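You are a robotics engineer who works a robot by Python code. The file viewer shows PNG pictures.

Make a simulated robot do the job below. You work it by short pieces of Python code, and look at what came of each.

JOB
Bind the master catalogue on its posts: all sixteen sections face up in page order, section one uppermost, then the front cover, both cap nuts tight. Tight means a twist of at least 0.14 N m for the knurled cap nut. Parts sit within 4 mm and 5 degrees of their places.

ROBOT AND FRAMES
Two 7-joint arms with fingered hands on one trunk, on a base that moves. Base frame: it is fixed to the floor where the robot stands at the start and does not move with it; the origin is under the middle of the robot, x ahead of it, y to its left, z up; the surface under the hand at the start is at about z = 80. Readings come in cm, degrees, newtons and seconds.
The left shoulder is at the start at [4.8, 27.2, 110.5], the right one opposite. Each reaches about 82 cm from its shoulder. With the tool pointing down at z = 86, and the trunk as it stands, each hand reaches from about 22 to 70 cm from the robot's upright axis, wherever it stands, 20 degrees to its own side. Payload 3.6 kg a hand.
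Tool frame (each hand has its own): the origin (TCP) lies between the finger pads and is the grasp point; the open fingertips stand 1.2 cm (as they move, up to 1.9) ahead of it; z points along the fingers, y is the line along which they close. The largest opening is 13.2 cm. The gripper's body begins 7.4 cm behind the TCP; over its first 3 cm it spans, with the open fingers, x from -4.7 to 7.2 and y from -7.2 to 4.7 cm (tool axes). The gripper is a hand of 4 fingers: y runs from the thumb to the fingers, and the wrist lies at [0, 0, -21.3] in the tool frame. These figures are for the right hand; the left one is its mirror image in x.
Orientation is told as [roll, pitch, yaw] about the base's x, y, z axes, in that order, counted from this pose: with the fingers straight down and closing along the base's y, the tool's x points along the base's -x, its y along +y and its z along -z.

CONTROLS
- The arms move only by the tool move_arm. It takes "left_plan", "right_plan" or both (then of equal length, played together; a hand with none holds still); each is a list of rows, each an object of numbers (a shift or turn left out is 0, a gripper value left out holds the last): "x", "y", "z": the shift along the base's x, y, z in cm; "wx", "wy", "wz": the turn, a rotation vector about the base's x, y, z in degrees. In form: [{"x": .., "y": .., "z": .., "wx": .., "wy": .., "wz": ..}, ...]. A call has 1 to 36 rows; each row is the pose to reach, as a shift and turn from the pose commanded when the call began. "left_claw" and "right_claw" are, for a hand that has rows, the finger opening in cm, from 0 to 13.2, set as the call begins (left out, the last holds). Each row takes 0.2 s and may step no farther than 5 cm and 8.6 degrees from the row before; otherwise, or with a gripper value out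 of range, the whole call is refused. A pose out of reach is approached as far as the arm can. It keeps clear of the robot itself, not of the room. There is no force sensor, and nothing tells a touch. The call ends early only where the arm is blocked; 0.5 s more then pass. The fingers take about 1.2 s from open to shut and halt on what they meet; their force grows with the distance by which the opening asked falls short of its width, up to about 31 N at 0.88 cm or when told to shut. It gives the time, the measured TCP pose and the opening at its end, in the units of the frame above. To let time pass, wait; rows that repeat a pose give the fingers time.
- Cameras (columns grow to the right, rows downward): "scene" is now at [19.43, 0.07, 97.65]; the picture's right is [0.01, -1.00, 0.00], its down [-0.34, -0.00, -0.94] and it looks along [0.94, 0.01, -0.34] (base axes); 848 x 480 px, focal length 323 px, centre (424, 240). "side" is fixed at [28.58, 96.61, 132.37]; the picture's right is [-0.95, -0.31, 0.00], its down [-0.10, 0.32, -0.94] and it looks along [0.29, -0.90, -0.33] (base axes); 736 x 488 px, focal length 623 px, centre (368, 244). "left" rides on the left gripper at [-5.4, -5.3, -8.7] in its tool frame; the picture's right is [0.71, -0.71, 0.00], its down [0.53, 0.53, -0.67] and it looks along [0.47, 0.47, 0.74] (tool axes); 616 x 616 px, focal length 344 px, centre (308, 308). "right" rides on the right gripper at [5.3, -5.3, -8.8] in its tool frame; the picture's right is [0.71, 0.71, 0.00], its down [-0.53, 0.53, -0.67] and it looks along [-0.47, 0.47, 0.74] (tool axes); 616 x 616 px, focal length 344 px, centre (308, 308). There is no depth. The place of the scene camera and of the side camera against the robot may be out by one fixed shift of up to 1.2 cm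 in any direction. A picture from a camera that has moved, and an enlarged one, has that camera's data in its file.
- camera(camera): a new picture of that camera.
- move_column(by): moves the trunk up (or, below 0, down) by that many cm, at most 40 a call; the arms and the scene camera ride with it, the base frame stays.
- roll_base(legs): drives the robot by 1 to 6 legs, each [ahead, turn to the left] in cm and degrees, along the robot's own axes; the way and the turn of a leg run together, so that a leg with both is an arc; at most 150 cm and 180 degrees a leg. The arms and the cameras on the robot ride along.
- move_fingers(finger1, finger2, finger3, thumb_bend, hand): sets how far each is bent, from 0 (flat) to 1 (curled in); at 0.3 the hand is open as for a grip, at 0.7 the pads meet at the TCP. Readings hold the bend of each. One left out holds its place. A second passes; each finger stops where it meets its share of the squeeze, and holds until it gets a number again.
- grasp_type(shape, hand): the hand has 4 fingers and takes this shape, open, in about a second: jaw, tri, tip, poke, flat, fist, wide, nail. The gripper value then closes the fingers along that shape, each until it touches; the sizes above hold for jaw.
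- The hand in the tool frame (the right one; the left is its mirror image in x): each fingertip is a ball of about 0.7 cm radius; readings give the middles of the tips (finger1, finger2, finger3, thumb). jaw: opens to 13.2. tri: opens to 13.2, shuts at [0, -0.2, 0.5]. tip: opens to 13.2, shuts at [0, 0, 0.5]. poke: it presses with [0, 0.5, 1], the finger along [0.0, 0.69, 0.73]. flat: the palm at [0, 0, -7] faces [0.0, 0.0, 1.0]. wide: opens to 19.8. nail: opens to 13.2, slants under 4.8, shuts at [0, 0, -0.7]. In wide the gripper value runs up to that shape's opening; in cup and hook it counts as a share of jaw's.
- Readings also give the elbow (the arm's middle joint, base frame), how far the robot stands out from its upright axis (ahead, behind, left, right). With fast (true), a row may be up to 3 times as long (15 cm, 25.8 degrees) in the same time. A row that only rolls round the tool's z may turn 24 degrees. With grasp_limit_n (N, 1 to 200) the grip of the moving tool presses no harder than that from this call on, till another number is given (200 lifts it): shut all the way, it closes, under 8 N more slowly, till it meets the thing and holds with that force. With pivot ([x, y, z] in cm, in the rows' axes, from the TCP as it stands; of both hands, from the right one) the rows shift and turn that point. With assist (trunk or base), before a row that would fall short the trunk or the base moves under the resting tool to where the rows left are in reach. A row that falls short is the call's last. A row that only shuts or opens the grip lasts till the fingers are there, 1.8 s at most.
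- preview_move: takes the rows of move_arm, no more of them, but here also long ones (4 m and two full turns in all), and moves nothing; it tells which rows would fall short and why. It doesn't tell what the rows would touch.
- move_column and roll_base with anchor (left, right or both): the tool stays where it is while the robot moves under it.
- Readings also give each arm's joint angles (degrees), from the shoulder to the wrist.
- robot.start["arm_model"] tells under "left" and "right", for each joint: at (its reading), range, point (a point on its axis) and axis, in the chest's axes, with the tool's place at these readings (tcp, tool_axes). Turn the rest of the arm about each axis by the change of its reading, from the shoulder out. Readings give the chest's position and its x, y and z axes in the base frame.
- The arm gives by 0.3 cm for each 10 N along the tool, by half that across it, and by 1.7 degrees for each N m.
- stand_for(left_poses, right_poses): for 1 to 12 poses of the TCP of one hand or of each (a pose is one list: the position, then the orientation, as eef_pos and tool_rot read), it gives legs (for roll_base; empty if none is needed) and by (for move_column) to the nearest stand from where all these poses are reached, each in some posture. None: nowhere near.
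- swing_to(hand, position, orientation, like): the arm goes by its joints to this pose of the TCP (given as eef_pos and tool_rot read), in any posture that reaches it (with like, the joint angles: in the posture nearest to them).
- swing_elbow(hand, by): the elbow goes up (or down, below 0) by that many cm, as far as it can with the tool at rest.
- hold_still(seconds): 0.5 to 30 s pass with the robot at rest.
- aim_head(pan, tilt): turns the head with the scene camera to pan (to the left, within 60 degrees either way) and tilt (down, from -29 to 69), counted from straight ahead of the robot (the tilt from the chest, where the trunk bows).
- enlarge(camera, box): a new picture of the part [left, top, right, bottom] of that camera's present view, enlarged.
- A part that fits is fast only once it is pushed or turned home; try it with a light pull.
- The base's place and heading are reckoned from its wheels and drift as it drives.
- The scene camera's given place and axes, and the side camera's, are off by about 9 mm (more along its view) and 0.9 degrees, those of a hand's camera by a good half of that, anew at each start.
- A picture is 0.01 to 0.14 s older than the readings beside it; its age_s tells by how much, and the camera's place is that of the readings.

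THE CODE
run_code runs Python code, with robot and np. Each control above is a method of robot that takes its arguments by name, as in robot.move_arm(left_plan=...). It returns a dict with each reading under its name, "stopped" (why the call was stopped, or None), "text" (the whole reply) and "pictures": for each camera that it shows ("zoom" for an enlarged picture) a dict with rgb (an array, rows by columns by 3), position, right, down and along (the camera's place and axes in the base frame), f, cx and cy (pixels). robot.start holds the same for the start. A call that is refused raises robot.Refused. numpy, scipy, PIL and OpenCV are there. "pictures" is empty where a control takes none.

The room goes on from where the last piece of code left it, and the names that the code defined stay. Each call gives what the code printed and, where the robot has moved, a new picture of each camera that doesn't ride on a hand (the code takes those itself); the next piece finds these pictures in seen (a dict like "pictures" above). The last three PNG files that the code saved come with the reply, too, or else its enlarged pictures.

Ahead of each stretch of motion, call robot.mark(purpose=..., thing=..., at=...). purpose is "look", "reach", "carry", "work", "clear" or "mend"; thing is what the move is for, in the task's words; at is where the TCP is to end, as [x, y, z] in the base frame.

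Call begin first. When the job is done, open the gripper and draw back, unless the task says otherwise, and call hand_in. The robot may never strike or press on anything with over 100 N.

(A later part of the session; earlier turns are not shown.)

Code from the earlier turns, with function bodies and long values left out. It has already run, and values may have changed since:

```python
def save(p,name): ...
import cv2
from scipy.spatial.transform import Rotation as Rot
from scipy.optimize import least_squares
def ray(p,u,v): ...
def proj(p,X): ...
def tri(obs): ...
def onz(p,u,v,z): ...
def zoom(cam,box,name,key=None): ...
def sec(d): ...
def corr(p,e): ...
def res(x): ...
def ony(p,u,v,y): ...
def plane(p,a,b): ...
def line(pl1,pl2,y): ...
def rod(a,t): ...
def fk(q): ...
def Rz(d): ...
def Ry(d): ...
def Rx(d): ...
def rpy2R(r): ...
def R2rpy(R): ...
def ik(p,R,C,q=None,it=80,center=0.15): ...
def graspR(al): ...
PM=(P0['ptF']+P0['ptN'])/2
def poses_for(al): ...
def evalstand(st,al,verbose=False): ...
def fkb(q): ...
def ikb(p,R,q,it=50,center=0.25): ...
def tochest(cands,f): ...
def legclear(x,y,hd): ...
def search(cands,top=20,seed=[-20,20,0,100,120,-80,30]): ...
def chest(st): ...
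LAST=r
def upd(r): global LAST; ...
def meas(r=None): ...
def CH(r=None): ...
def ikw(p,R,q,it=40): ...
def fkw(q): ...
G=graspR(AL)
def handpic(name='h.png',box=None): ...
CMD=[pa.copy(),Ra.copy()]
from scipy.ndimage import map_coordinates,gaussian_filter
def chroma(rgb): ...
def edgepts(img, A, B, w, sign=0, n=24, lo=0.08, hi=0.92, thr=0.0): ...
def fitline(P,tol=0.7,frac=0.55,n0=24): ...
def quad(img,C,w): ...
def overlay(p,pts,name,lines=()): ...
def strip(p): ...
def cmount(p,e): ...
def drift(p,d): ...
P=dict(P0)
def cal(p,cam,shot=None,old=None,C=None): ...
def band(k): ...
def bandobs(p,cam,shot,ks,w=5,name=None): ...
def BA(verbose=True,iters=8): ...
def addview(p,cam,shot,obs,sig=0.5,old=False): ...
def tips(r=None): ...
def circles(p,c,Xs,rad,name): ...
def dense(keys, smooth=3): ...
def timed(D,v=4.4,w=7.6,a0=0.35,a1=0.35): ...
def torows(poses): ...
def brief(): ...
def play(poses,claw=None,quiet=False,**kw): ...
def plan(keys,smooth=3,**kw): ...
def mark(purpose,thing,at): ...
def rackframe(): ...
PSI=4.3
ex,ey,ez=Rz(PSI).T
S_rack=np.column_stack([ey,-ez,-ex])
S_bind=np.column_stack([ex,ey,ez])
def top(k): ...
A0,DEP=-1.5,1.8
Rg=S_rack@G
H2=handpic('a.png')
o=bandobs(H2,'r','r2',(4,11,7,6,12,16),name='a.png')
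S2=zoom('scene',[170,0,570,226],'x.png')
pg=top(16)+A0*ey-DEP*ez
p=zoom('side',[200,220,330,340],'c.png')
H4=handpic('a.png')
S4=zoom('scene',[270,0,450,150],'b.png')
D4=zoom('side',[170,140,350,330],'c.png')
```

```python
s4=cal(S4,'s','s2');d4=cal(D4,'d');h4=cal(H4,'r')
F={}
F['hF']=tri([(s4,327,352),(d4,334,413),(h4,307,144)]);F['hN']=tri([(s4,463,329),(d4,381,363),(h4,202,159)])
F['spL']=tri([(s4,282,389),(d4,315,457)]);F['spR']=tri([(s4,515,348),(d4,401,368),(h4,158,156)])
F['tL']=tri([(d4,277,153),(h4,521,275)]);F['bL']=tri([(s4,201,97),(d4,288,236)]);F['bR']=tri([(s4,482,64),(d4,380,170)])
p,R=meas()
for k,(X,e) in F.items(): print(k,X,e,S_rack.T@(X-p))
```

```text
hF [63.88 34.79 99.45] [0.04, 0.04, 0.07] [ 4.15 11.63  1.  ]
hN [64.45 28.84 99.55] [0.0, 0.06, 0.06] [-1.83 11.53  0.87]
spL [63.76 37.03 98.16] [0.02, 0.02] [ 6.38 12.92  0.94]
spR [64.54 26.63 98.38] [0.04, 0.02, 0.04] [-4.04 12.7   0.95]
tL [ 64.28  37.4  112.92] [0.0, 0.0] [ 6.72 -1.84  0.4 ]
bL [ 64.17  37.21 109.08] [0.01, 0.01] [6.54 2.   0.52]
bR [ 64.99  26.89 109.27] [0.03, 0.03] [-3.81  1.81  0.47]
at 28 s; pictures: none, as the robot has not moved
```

```python
# section model: origin between the holes on the mid-plane; axes a (page top), b (to the spine), n (face)
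SW,SL,SH,ST=10.46,14.75,1.25,0.5
def kabsch(A,B):
    a,b=A.mean(0),B.mean(0);U,_,Vt=np.linalg.svd((B-b).T@(A-a));R=U@np.diag([1,1,np.linalg.det(U@Vt)])@Vt;return b-R@a,R
MOD=dict(hF=[3,0,.25],hN=[-3,0,.25],spL=[SW/2,SH,.25],spR=[-SW/2,SH,.25],tL=[SW/2,SH-SL,.25],bL=[SW/2,SH-SL+3.75,.25],bR=[-SW/2,SH-SL+3.75,.25])
so,sR=kabsch(np.array([MOD[k] for k in F]),np.array([F[k][0] for k in F]))
def inhand(so,sR):
    p,R=meas();return R.T@(so-p),R.T@sR
IH=inhand(so,sR);print(IH[0],np.degrees(Rot.from_matrix(G@IH[1]).as_rotvec()))
def toolfor(so,sR,ih=None):
    ih=ih or IH;R=sR@ih[1].T;return so-R@ih[0],R
INRACK=set(range(1,16));NST=0
def posts(): return (P['ptF']+P['ptN'])/2
def obstacles():
    B=[];T=Rz(-PSI)
    for k in INRACK:
        c=T@top(k);B.append(('s%d'%k,c+[-.3,-5.3,-14.8],c+[.3,5.3,0]))
    for i,k in enumerate((1,9,15,8)):
        c=T@top(k);B.append(('step',np.array([c[0]-2.3-(i==0)*.3,-6,80]),np.array([82,47.5,c[2]-11.7])))
    for n in('ptF','ptN'):
        c=T@P[n];B.append((n,c+[-.25,-.25,-9.4],c+[.25,.25,0]))
    c=T@posts();B.append(('board',c+[-8.6,-18,-11.5],c+[8.6,4.4,-9.3]))
    if NST: B.append(('stack',c+[-5.3,-13.5,-9.3],c+[5.3,1.3,-9.3+ST*NST]))
    if not globals().get('COVEROFF'):
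        a,b=T@P['fFR'],T@P['fBL'];B.append(('cover',np.array([a[0],a[1],80]),np.array([b[0],b[1],83.8])))
    for n in('nL','nR'):
        c=T@P[n];B.append((n,c+[-1.2,-1.2,-2.7],c+[1.2,1.2,0]))
    B.append(('table',np.array([27.5,-200,70]),np.array([100,200,80.1])));B.append(('sill',np.array([84.3,-200,110]),np.array([100,200,115])));B.append(('wall',np.array([88,-200,80]),np.array([100,200,250])))
    return B
def handspheres(w=0.5):
    rt=w/2+0.7;rk=3.9+0.3*w if w<8 else 5.8;S=[]
    for d in np.array([[1,0,0],[0,1,0],[-1,0,0],[0,-1,0]],float):
        for r_,z,rad in((rt+.3,0.05,.75),(rt+1.5,-1.1,.8),(rk,-3.9,.85),((rk+3.7)/2,-5.6,.75),(3.3,-8.3,1.4)): S.append(np.r_[d*r_+[0,0,z],rad])
    S+=[[0,0,-10,3.2],[0,0,-13,3.2],[0,0,-16,3.6],[0,0,-21.3,5.0],[5.6,-5.6,-9.8,1.9]]
    return np.array(S)
def clearance(poses,ih=None,w=0.5,skip=()):
    B=[b for b in obstacles() if b[0] not in skip];T=Rz(-PSI);HS=handspheres(w);out=[]
    lo=np.array([b[1] for b in B]);hi=np.array([b[2] for b in B])
    sp=np.array([[a,b,0] for a in np.linspace(-SW/2,SW/2,7) for b in np.linspace(SH-SL,SH,9)])
    for p,R in poses:
        X=p+HS[:,:3]@R.T;rad=HS[:,3];lab=['hand%d'%i for i in range(len(X))]
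        if ih is not None: X=np.r_[X,p+(ih[0]+sp@ih[1].T)@R.T];rad=np.r_[rad,[.25]*len(sp)];lab+=['sec']*len(sp)
        X=X@T.T;d=np.linalg.norm(np.maximum(np.maximum(lo[None]-X[:,None],X[:,None]-hi[None]),0),axis=2)-rad[:,None]
        i,j=np.unravel_index(d.argmin(),d.shape);out.append((round(float(d[i,j]),1),lab[i],B[j][0]))
    return out
ph,Rh=toolfor(posts()+3.0*ez,S_bind)
def mixR(A,B,s): return Rot.from_rotvec(Rot.from_matrix(B@A.T).as_rotvec()*s).as_matrix()@A
mid=((CMD[0]+ph)/2+5*ez,mixR(CMD[1],Rh,0.55))
poses=plan([mid,(ph,Rh)]);print(len(poses),clearance(poses,IH))
print(robot.preview_move(right_plan=torows(poses))['text'])
```

```text
[-1.57 -2.46 11.31] [ 2.2  -0.14  1.09]
18 [(1.9, 'sec', 's2'), (2.2, 'sec', 's4'), (0.9, 'sec', 's4'), (2.2, 'sec', 's4'), (3.5, 'sec', 's4'), (4.7, 'sec', 's4'), (6.0, 'sec', 's4'), (7.2, 'sec', 's4'), (6.8, 'sec', 'ptF'), (6.2, 'sec', 'ptF'), (6.0, 'sec', 'ptF'), (6.1, 'sec', 'ptF'), (5.9, 'sec', 'ptN'), (5.1, 'sec', 'ptN'), (4.2, 'sec', 'ptN'), (3.6, 'sec', 'ptN'), (3.0, 'sec', 'ptN'), (2.8, 'sec', 'ptN')]
every row is in reach
right fingertips at the last pose, as now bent (base frame): [[38.9, 14.6, 94.9], [39.1, 14.6, 93.7], [37.7, 14.9, 93.7], [38.0, 14.9, 94.8]]
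at 28 s; pictures: scene, side
```

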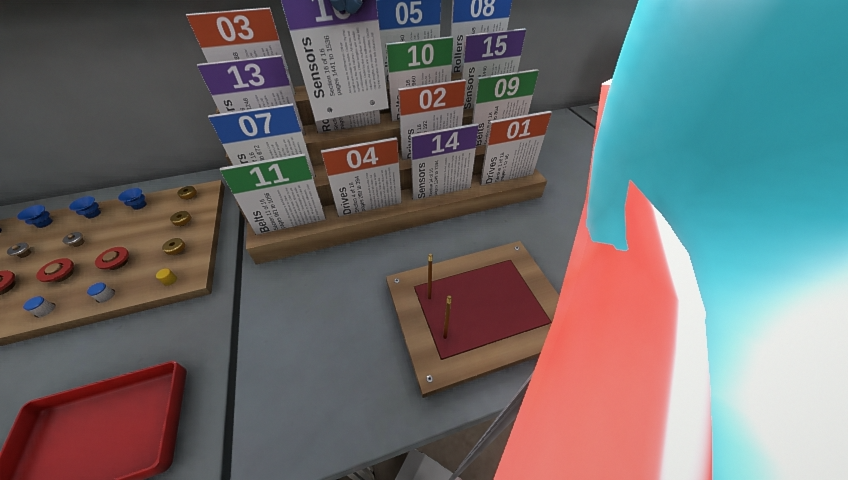

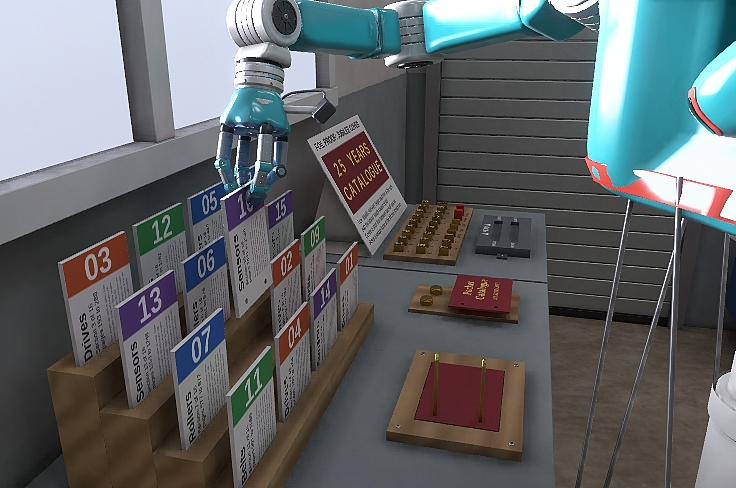

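```python
SBOX=[395,215,515,355];DBOX=[405,325,527,406]
Sref=zoom('scene',[385,240,525,390],'x.png');Dref=zoom('side',[400,345,530,452],'x.png')
Stip=zoom('scene',[390,240,531,320],'a.png');Dtip=zoom('side',DBOX,'b.png')
poses=plan([(CMD[0]+2*ez-8*ex-2*ey,mixR(CMD[1],Rh,0.15)),mid,(ph,Rh)]);print(len(poses),clearance(poses,IH))
play(poses);print(LAST['right_fingertips'],LAST['right_elbow'],LAST['chest position'])
H5=handpic('c.png')
```

```text
18 [(2.3, 'sec', 's2'), (2.5, 'sec', 's4'), (4.1, 'sec', 's4'), (5.7, 'sec', 's4'), (6.8, 'sec', 's4'), (7.7, 'sec', 's4'), (8.3, 'sec', 's4'), (8.0, 'sec', 'ptF'), (7.2, 'sec', 'ptF'), (6.7, 'sec', 'ptF'), (6.3, 'sec', 'ptF'), (6.2, 'sec', 'ptF'), (6.0, 'sec', 'ptN'), (5.1, 'sec', 'ptN'), (4.2, 'sec', 'ptN'), (3.6, 'sec', 'ptN'), (3.0, 'sec', 'ptN'), (2.8, 'sec', 'ptN')]
t 32.4 p [38.1  14.35 94.43] err [-0.19 -0.    0.04] [0.1  0.08 0.13] w 0.52 q [-53.6, 10.9, 12.4, 96.2, 137.9, -66.8, 2.0] stop None
[[0.77, 0.01, 0.44], [0.05, 0.97, 0.55], [-1.04, -0.05, 0.37], [-0.03, -0.58, 0.44]] [11.89, -8.87, 115.45] [4.93, 29.5, 135.28]
at 32 s; pictures: scene, side, a.png, b.png, c.png
```

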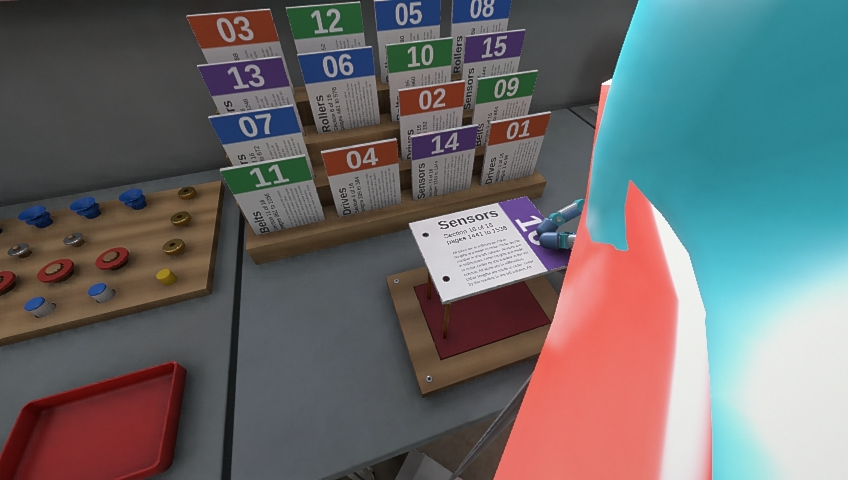

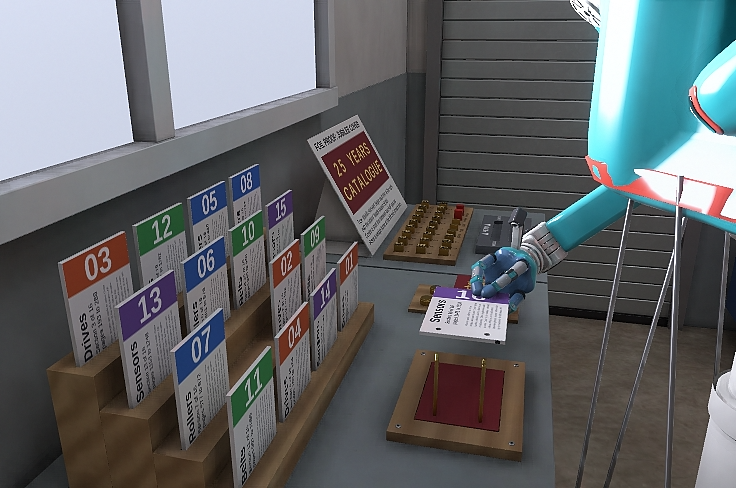

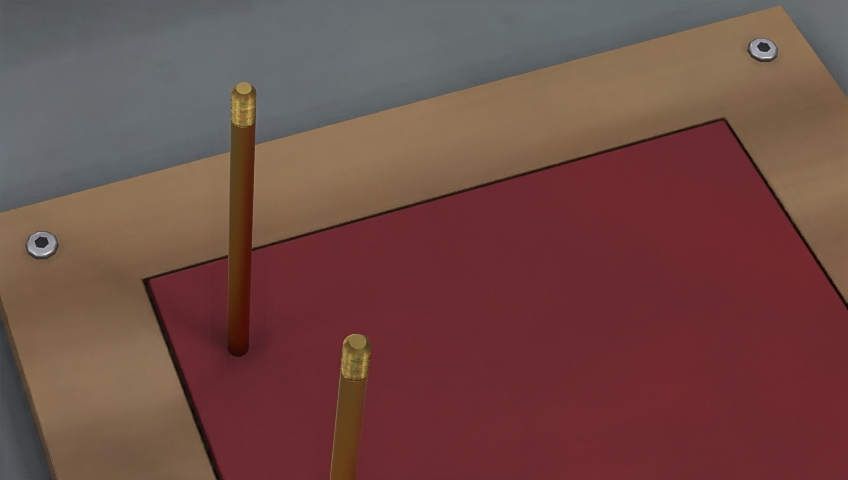

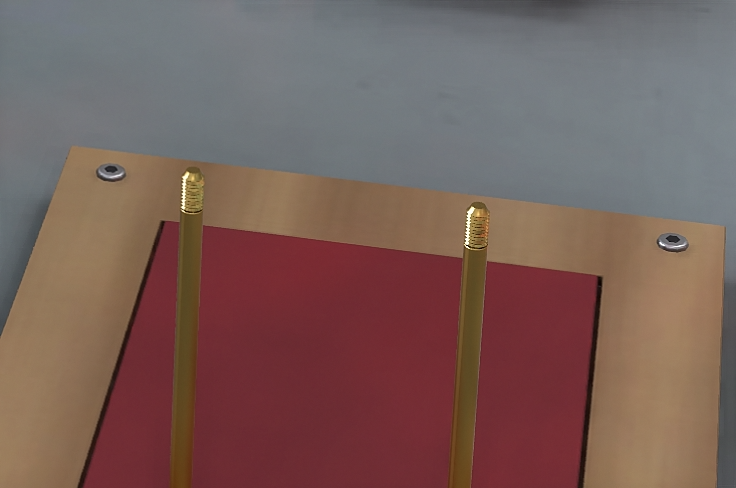

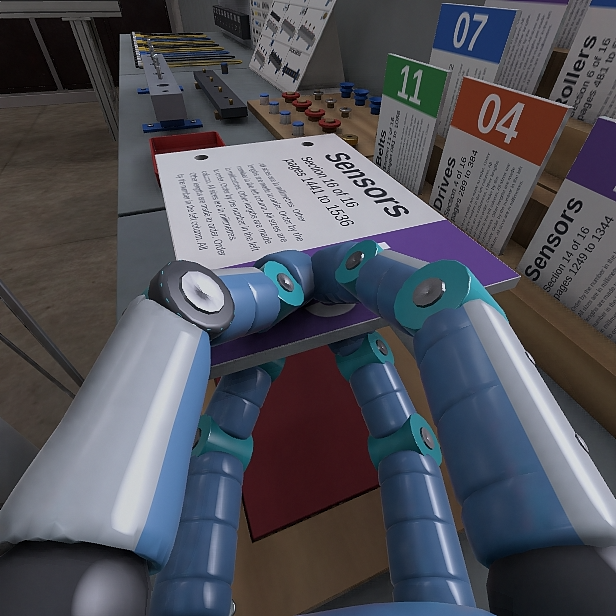

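```python
addview(Stip,'s','s4',dict(ptF=(244,88.5),ptN=(357.5,341.5),sBL=(41.5,243),sBR=(763.5,48),cBL=(148.5,280.5),cBR=(723.5,120)),0.7)
addview(Dtip,'d','d0',dict(ptF=(193.5,170.5),ptN=(478.5,206),sBR=(111,170.5),sFR=(672.5,240)),0.7)
addview(S4,'s','s4',bandobs(S4,'s','s4',(2,10,13,5),w=6))
o=bandobs(H5,'r','r5',(4,11,7),w=8);print(o);addview(H5,'r','r5',o,0.5)
o=bandobs(H4,'r','r4',(4,11,7,2,10),w=6);addview(H4,'r','r4',o,0.5)
BA()
SB=[380,200,590,400];DB=[400,275,550,400]
def gray(p): return cv2.cvtColor(np.asarray(p['rgb']).astype(np.uint8),cv2.COLOR_RGB2GRAY).astype(np.float32)
def match(pr,cr,p,c,X,h=14,w=14):
    # patch round world point X of the reference picture, found again in p
    u0=proj(cr,X);u1=proj(c,X);s=p['f']/pr['f'];gr,g=gray(pr),gray(p)
    yy,xx=np.mgrid[-h:h+1,-h:h+1];T=map_coordinates(gr,[u0[1]-.5+yy/s,u0[0]-.5+xx/s],order=1).astype(np.float32)
    yy,xx=np.mgrid[-h-w:h+w+1,-h-w:h+w+1];I=map_coordinates(g,[u1[1]-.5+yy,u1[0]-.5+xx],order=1).astype(np.float32)
    m=cv2.matchTemplate(I,T,cv2.TM_CCOEFF_NORMED);j,i=np.unravel_index(m.argmax(),m.shape)
    if m.max()<0.8 or min(i,j)==0 or max(i,j)==2*w: return None
    sub=lambda a,b,c:0.5*(a-c)/(a-2*b+c)
    return u1+[i-w+sub(*m[j,i-1:i+2]),j-w+sub(*m[j-1:j+2,i])]
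def regscene(p):
    c=cal(p,'s','s4');cr=cal(Sref,'s','s4');Xs=[];us=[]
    for n in('sBL','sFL','sBR'):
        u=match(Sref,cr,p,c,P[n],h=10)
        if u is not None: Xs.append(P[n]);us.append(u)
    if not Xs: print('no scene registration');return c
    s=least_squares(lambda e:np.r_[(proj(cmount(c,e),Xs)-us).ravel()/0.2,e/([.08]*3+[.1]*3)],np.zeros(6))
    return cmount(c,s.x)
def findhole(p,c,X,nrm,name=None):
    rad=0.4*p['f']/((X-c['position'])@c['along']);u=proj(c,X);k=int(rad*3.5);x0,y0=int(u[0])-k,int(u[1])-k
    a=np.asarray(p['rgb'],float)[max(y0,0):y0+2*k,max(x0,0):x0+2*k];x0,y0=max(x0,0),max(y0,0)
    a=cv2.resize(a[...,2],None,fx=4,fy=4,interpolation=cv2.INTER_CUBIC);white=np.percentile(a,70);best=None
    exp=np.pi*(4*rad)**2*abs(nrm@(X-c['position']))/np.linalg.norm(X-c['position'])
    m=(a<0.78*white).astype(np.uint8)
    for ct in cv2.findContours(m,cv2.RETR_LIST,cv2.CHAIN_APPROX_NONE)[0]:
        A=cv2.contourArea(ct)
        if not 0.6*exp<A<1.7*exp: continue
        e=cv2.fitEllipse(ct);fill=A/(np.pi*e[1][0]*e[1][1]/4)
        q=(np.array(e[0])+.5)/4+[x0,y0]
        if 0.9<fill<1.1 and (best is None or np.linalg.norm(q-u)<np.linalg.norm(best-u)): best=q
    return best
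def secpose(so,sR,show=True):
    ps=zoom('scene',SB,'a.png');pd=zoom('side',DB,'b.png');V=[(ps,regscene(ps)),(pd,cal(pd,'d'))]
    for it in range(2):
        H=[];E=[]
        for p,c in V:
            for n in('hF','hN'):
                u=findhole(p,c,so+sR@MOD[n],sR[:,2])
                if u is not None: H.append((c,np.array(MOD[n]),u))
            A,B=proj(c,so+sR@MOD['bL']),proj(c,so+sR@MOD['bR']);d=B-A;sg=np.sign(np.array([-d[1],d[0]])@(proj(c,so+sR@MOD['tL'])-A))
            pts=edgepts(chroma(p['rgb']),A,B,14 if it==0 else 5,sign=sg,thr=0.04,n=30);L=fitline(pts,frac=0.4)
            if L is not None: E.append((c,L))
        def rs(x):
            o=so+x[:3];R=Rot.from_rotvec(np.radians(x[3:])).as_matrix()@sR;r=[]
            for c,m,u in H: r+=list((proj(c,o+R@m)-u)/0.4)
            for c,L in E: r+=[(L[:2]@proj(c,o+R@MOD[n])+L[2])/0.8 for n in('bL','bR')]
            return np.r_[r,x[:3]/2,x[3:]/5]
        s=least_squares(rs,np.zeros(6));so=so+s.x[:3];sR=Rot.from_rotvec(np.radians(s.x[3:])).as_matrix()@sR
    ok=len(H)==4 and len(E)==2 and np.abs(s.fun[:8]).max()<5
    if show:
        for (p,c),n in zip(V,('a.png','b.png')): overlay(p,list(proj(c,so+np.array(list(MOD.values()))@sR.T))+list(proj(c,[P['ptF'],P['ptN']])),n)
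    print('holes',len(H),'edges',len(E),'res',s.fun[:-6].round(1),'| off',S_bind.T@(so-posts()),'rot',np.degrees(Rot.from_matrix(S_bind.T@sR).as_rotvec()))
    return so,sR,ok
def predict(ih=None):
    ih=ih or IH;p,R=meas();return p+R@ih[0],R@ih[1]
print(P['ptF'],P['ptN'],P['pbF'],P['pbN'],np.degrees(np.arctan2(*(P['ptF']-P['ptN'])[[1,0]])),np.linalg.norm(P['ptF']-P['ptN']))
so,sR,ok=secpose(*predict());print(inhand(so,sR)[0],IH[0])
```

```text
{'04L': array([463.64,  76.94]), '04R': array([567.48, 108.22]), '04Rb': array([540.16, 166.53]), '04Lb': array([450.33, 125.09]), '11L': array([388.17,  54.24]), '11R': array([447.48,  72.17]), '11Rb': array([436.15, 118.22]), '11Lb': array([382.45,  93.57]), '07Rb': array([499.21,  63.75]), '07Lb': array([432.49,  47.85])}
{'s': array([ 0.14,  0.74, -0.12, -0.03, -0.01, -0.02]), 'd': array([ 0.24,  0.65,  1.27, -0.2 , -0.15, -0.1 ]), 'r': array([-0.37,  0.06,  0.5 ,  0.08,  0.33,  0.09]), 'l': array([-0.24,  0.2 , -0.49, -0.12, -0.13, -0.17])} [-0.27  0.5   0.75] sd r [0.09 0.08 0.19 0.1  0.1  0.15] sd pt [0.13 0.14 0.14] [0.13 0.13 0.13]
[('r0', 12, 0.56, 0), ('l0', 10, 0.7, 0), ('s0', 9, 1.19, 0), ('d0', 12, 0.78, 0), ('r0', 6, 0.43, 0), ('s0', 8, 0.33, 0), ('d0', 8, 0.27, 0), ('s0', 32, 0.77, 0), ('d0', 32, 0.85, 0), ('r0', 25, 1.18, 0), ('r1', 32, 0.16, 2), ('s1', 59, 0.15, 2), ('d0', 50, 0.2, 4), ('s1', 10, 0.29, 0), ('r2', 14, 0.32, 2), ('s2', 55, 0.1, 1), ('s4', 6, 0.13, 0), ('d0', 4, 0.2, 0), ('s4', 12, 0.17, 0), ('r5', 10, 0.22, 0), ('r4', 4, 0.13, 0)]
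{'l0': array([-0.01,  0.01, -0.01, -0.01, -0.01, -0.02]), 'r0': array([-0.  , -0.01, -0.  ,  0.  , -0.  , -0.01]), 'r1': array([ 0.02,  0.02, -0.04,  0.04,  0.01,  0.  ]), 'r2': array([-0.02, -0.02,  0.03,  0.02,  0.  , -0.01]), 'r4': array([-0.01,  0.02, -0.  , -0.02,  0.01,  0.01]), 'r5': array([-0.  , -0.01,  0.02, -0.04,  0.02,  0.01]), 's0': array([-0.08, -0.06, -0.03,  0.  , -0.01, -0.04]), 's1': array([ 0.02, -0.01, -0.  , -0.06,  0.02, -0.01]), 's2': array([ 0.04,  0.05,  0.01,  0.01, -0.01,  0.03]), 's4': array([0.03, 0.09, 0.02, 0.04, 0.  , 0.02])}
[41.77 26.02 91.29] [35.77 25.58 91.31] [41.73 26.02 81.97] [35.72 25.57 81.98] 4.2241335072102775 6.012571722658779
holes 4 edges 2 res [-0.   0.3  0.1 -0.6  0.6 -0.1 -0.3  0.3  0.4  0.2 -0.2 -0. ] | off [-0.15  0.58  3.55] rot [ 0.51 -0.03  0.36]
[-1.5  -2.72 11.63] [-1.57 -2.46 11.31]
at 32 s; pictures: a.png, b.png
```

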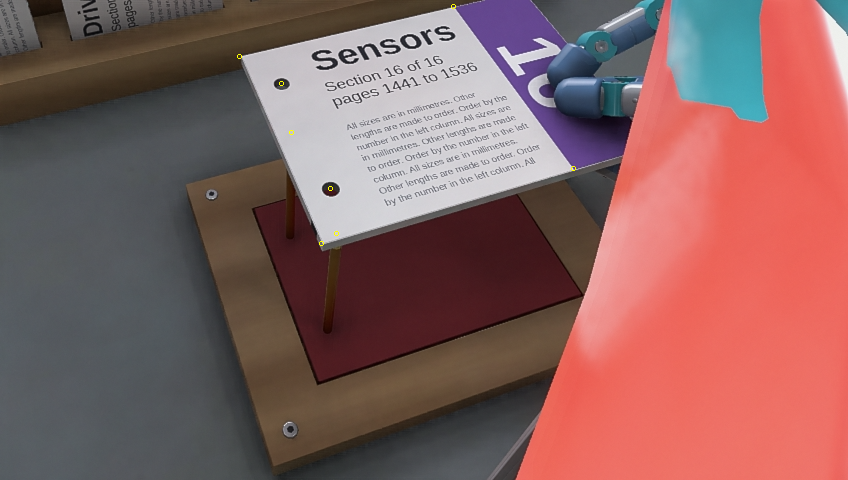

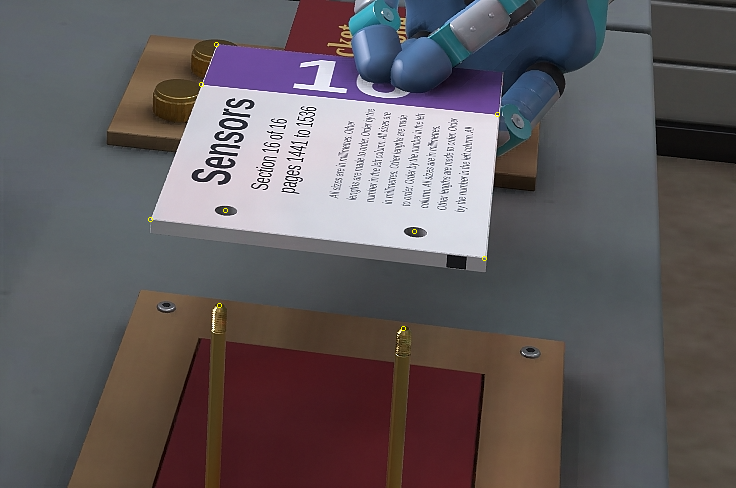

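```python
def cmdfor(so,sR,to,tR):
    dR=tR@sR.T;return to+dR@(CMD[0]-so),dR@CMD[1]
play(plan([cmdfor(so,sR,posts()+0.7*ez,S_bind)],v=1.5))
so,sR,ok=secpose(posts()+0.7*ez,S_bind);print(inhand(so,sR)[0])
```

```text
t 33.7 p [38.34 13.79 91.67] err [-0.06  0.01  0.03] [-0.02  0.14  0.24] w 0.52 q [-50.2, 10.6, 12.9, 88.9, 137.7, -69.2, -0.8] stop None
holes 4 edges 2 res [ 0.   0.2  0.  -0.5  0.5 -0.  -0.3  0.2  0.4  0.1 -0.2 -0. ] | off [0.03 0.04 0.57] rot [-0.16  0.14  0.1 ]
[-1.62 -2.71 11.64]
at 34 s; pictures: scene, side, a.png, b.png
```

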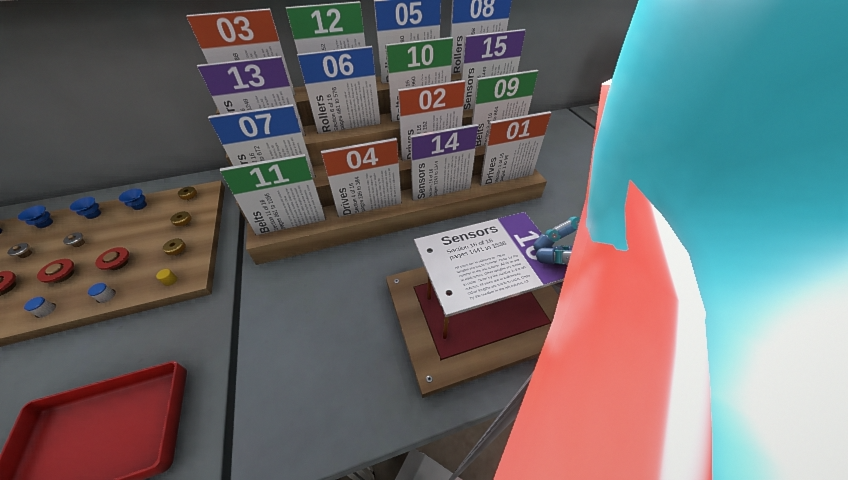

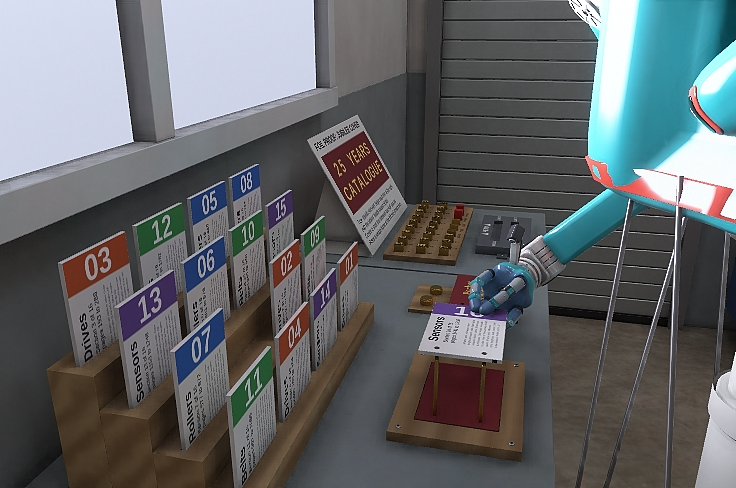

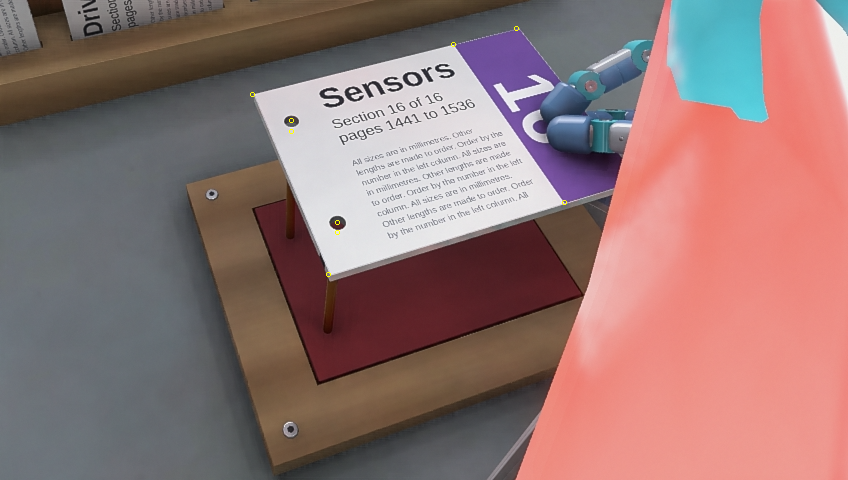

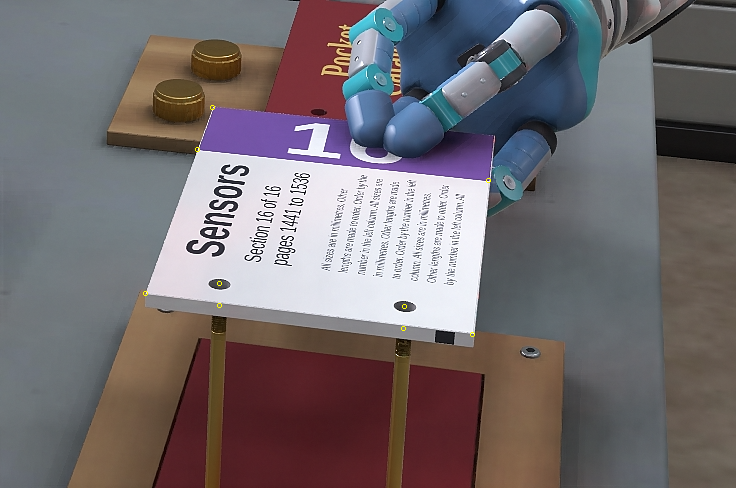

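```python
play(plan([cmdfor(so,sR,posts()-1.5*ez,S_bind)],v=1.0))
so,sR,ok=secpose(posts()-1.5*ez,S_bind);IH=inhand(so,sR);print(IH[0])
ZB=(P['pbF'][2]+P['pbN'][2])/2;print(ZB)
for tau in (8,10,12,14):
    for h in (0.6,1.0,1.5,2.0):
        o=posts()*[1,1,0]+(ZB+h)*ez
        print(tau,h,clearance([toolfor(o,S_bind@Rx(-tau))],None,w=0.5),clearance([toolfor(o,S_bind@Rx(-tau))],None,w=2.5))
```

```text
t 35.2 p [38.33 13.73 89.55] err [-0.03 -0.01  0.02] [-0.26  0.28  0.17] w 0.51 q [-47.3, 10.2, 13.0, 83.0, 137.5, -71.4, -3.3] stop None
holes 1 edges 2 res [-0.  0. -0. -0.  0.  0.] | off [ 0.   -0.04 -1.29] rot [ 1.52  0.32 -0.09]
[-1.45 -2.93 11.6 ]
81.97432719288588
8 0.6 [(-0.8, 'hand12', 'board')] [(-0.8, 'hand7', 'board')]
8 1.0 [(-0.6, 'hand12', 'board')] [(-0.8, 'hand12', 'board')]
8 1.5 [(-0.1, 'hand12', 'board')] [(-0.5, 'hand12', 'board')]
8 2.0 [(0.4, 'hand12', 'board')] [(-0.0, 'hand12', 'board')]
10 0.6 [(-0.5, 'hand12', 'board')] [(-0.8, 'hand12', 'board')]
10 1.0 [(-0.1, 'hand12', 'board')] [(-0.5, 'hand12', 'board')]
10 1.5 [(0.4, 'hand12', 'board')] [(-0.0, 'hand12', 'board')]
10 2.0 [(0.9, 'hand12', 'board')] [(0.5, 'hand12', 'board')]
12 0.6 [(0.1, 'hand12', 'board')] [(-0.4, 'hand12', 'board')]
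12 1.0 [(0.5, 'hand12', 'board')] [(0.0, 'hand12', 'board')]
12 1.5 [(1.0, 'hand12', 'board')] [(0.5, 'hand12', 'board')]
12 2.0 [(1.5, 'hand12', 'board')] [(1.0, 'hand12', 'board')]
14 0.6 [(0.6, 'hand12', 'board')] [(0.1, 'hand12', 'board')]
14 1.0 [(1.0, 'hand12', 'board')] [(0.5, 'hand12', 'board')]
14 1.5 [(1.5, 'hand12', 'board')] [(1.0, 'hand12', 'board')]
14 2.0 [(2.0, 'hand12', 'board')] [(1.5, 'hand12', 'board')]
at 35 s; pictures: scene, side, a.png, b.png
```

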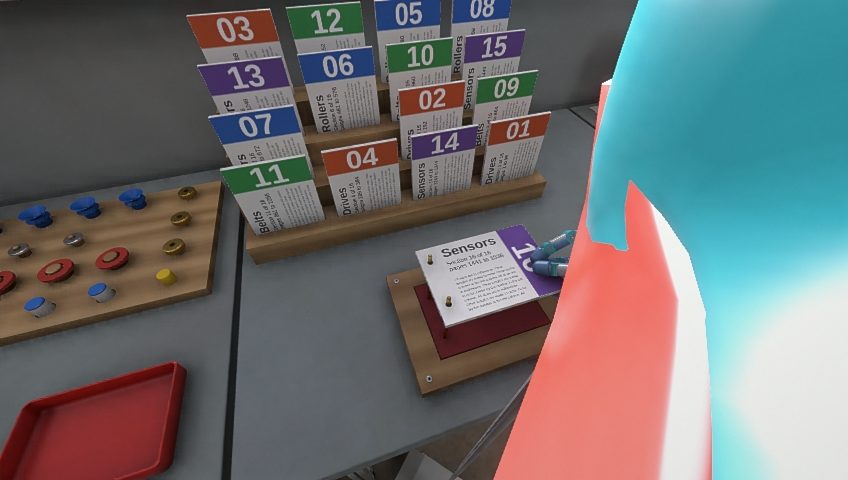

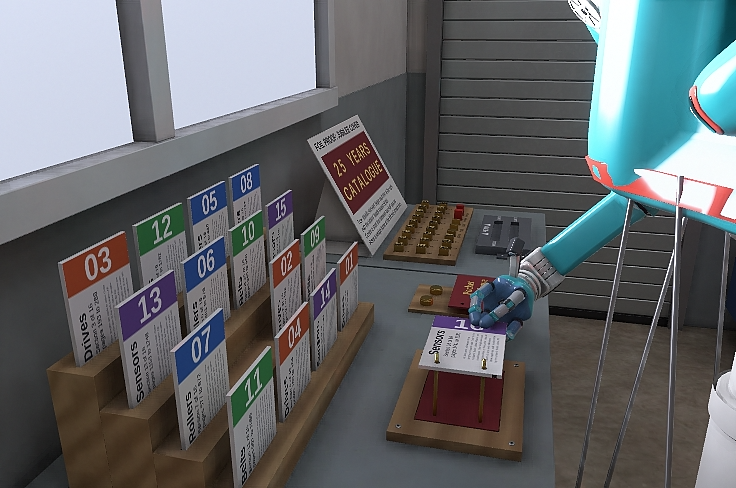

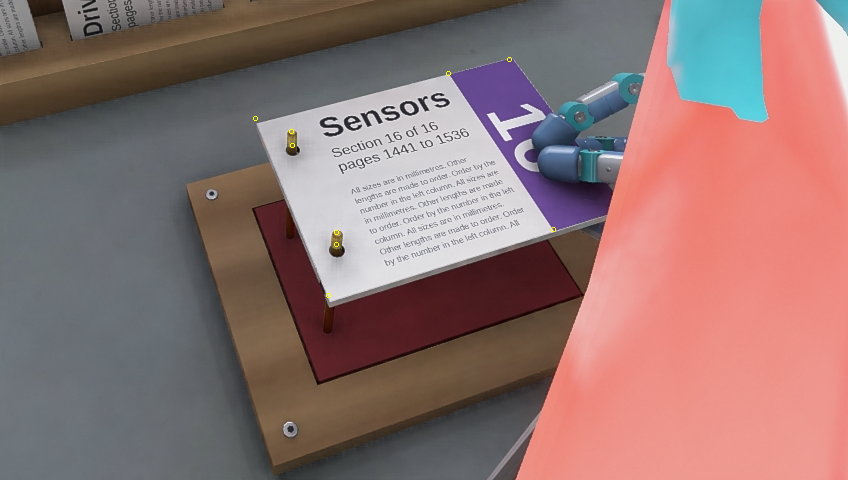

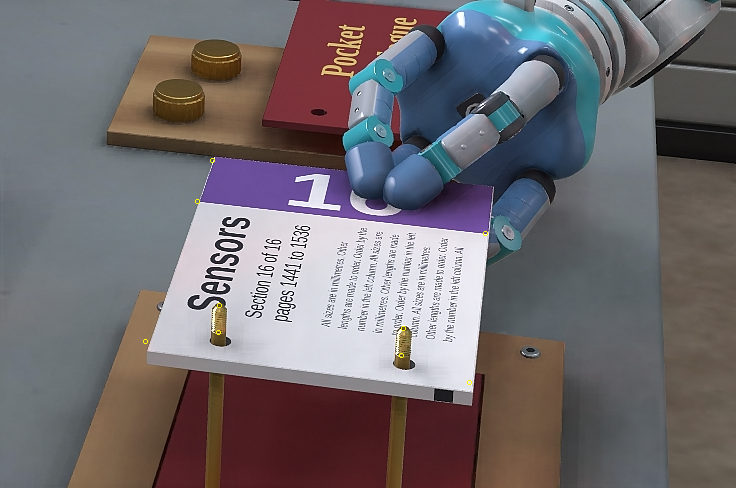

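```python
def cmdrel(so,sR): return CMD[1].T@(so-CMD[0]),CMD[1].T@sR
IC=cmdrel(posts()-1.55*ez,S_bind)
def onposts(z,tau,ic,base=None):
    o=np.r_[(posts() if base is None else base)[:2],z];return toolfor(o,S_bind@Rx(-tau),ic)
def slide(z0,z1,tau,ic,zt=None):
    # straight down the posts; the tilt comes in once the posts are through (below zt)
    zt=z0 if zt is None else zt
    return [onposts(z,tau*np.clip((zt-z)/(zt-z1),0,1),ic) for z in np.linspace(z0,z1,13)]
keys=slide(posts()[2]-1.55,ZB+1.1,12,IC)
poses=plan(keys[1:],smooth=0,v=1.2,w=3.5);print(len(poses),clearance(poses,None,w=2.5))
play(poses);print(LAST['right_fingertips'])
zoom('scene',[380,230,590,400],'a.png');zoom('side',[390,300,560,460],'b.png');handpic('c.png');
```

```text
6 [(2.6, 'hand23', 'cover'), (2.6, 'hand23', 'cover'), (1.7, 'hand12', 'board'), (0.8, 'hand12', 'board'), (0.2, 'hand12', 'board'), (-0.1, 'hand12', 'board')]
t 36.9 p [38.19 13.99 85.29] err [-0.15  0.03 -0.07] [0.06 0.18 0.07] w 0.51 q [-47.0, 10.0, 12.0, 83.3, 129.9, -61.9, -5.1] stop None
[[0.77, 0.01, 0.44], [0.05, 0.97, 0.55], [-1.04, -0.05, 0.37], [-0.03, -0.58, 0.44]]
at 37 s; pictures: scene, side, a.png, b.png, c.png
```

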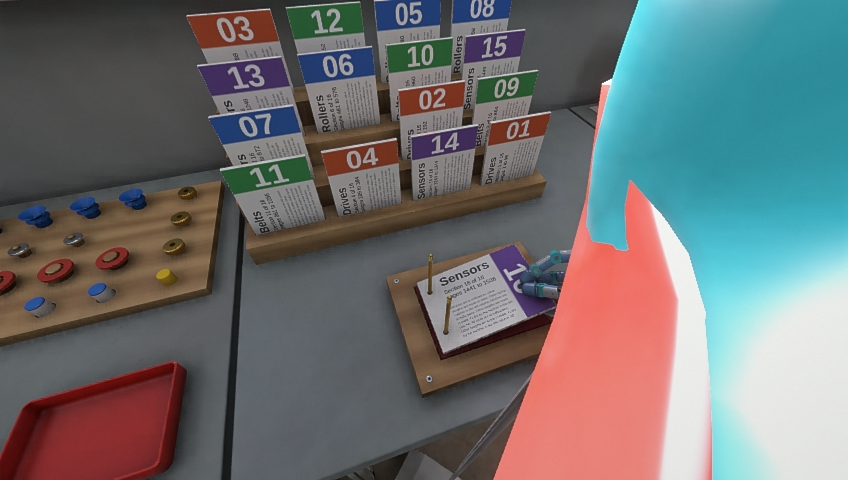

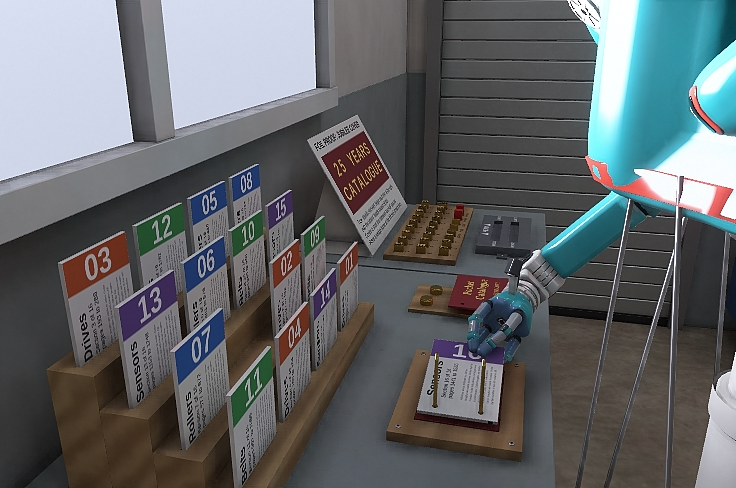

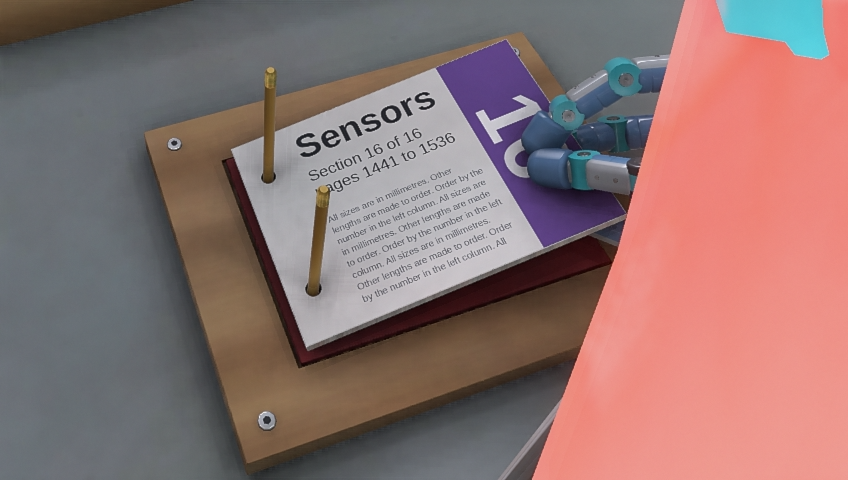

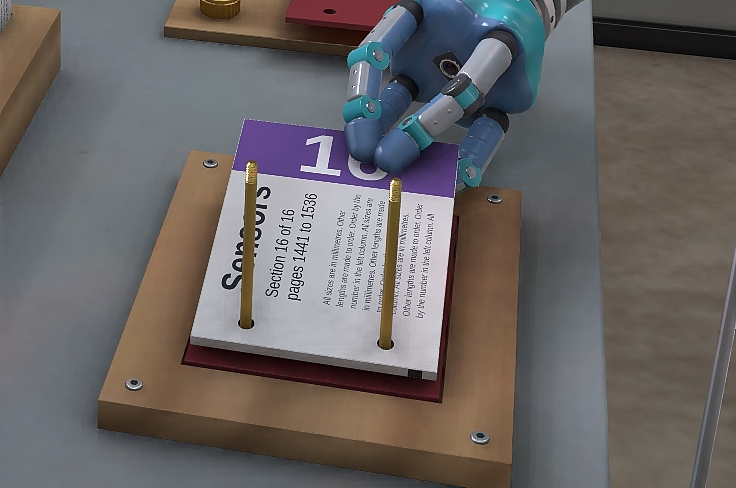

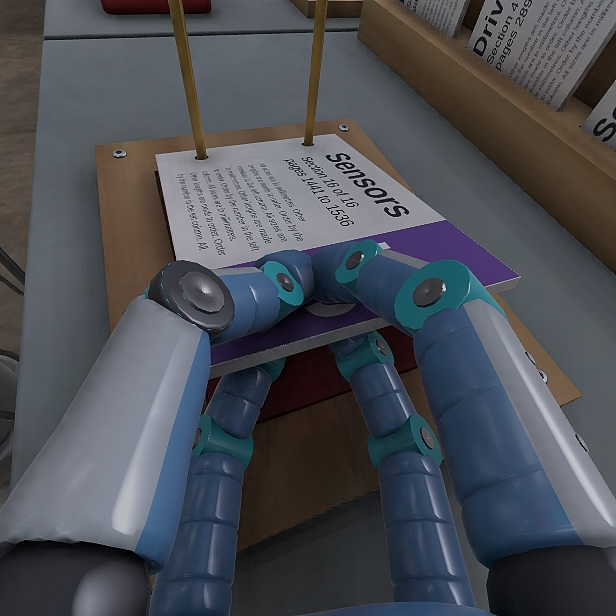

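```python
mark('clear','section 16',CMD[0]-4*ey)
play([(CMD[0]+0.25*ez,CMD[1])],claw=2.0);print(LAST['right_fingertips'])
zoom('side',[390,300,560,460],'a.png')
play(plan([(CMD[0]-3.8*ey,CMD[1])],v=1.2));print(LAST['right_fingertips'])
zoom('side',[390,300,560,460],'b.png');H6=handpic('c.png');
```

```text
t 37.6 p [38.22 13.92 85.62] err [-0.12 -0.04  0.01] [0.12 0.18 0.15] w 0.93 q [-47.4, 9.9, 11.9, 84.1, 129.8, -61.7, -4.8] stop None
[[0.99, -0.08, 0.43], [0.07, 1.24, 0.46], [-1.41, -0.02, 0.52], [-0.03, -1.04, 0.54]]
t 39.8 p [38.65 10.14 85.63] err [ 0.02 -0.03  0.02] [0.12 0.08 0.25] w 2.02 q [-47.6, 12.3, 15.0, 79.2, 132.3, -67.1, -6.1] stop None
[[1.63, 0.0, 0.46], [0.11, 1.69, 0.52], [-1.7, -0.01, 0.5], [-0.04, -1.67, 0.58]]
at 40 s; pictures: scene, side, a.png, b.png, c.png
```

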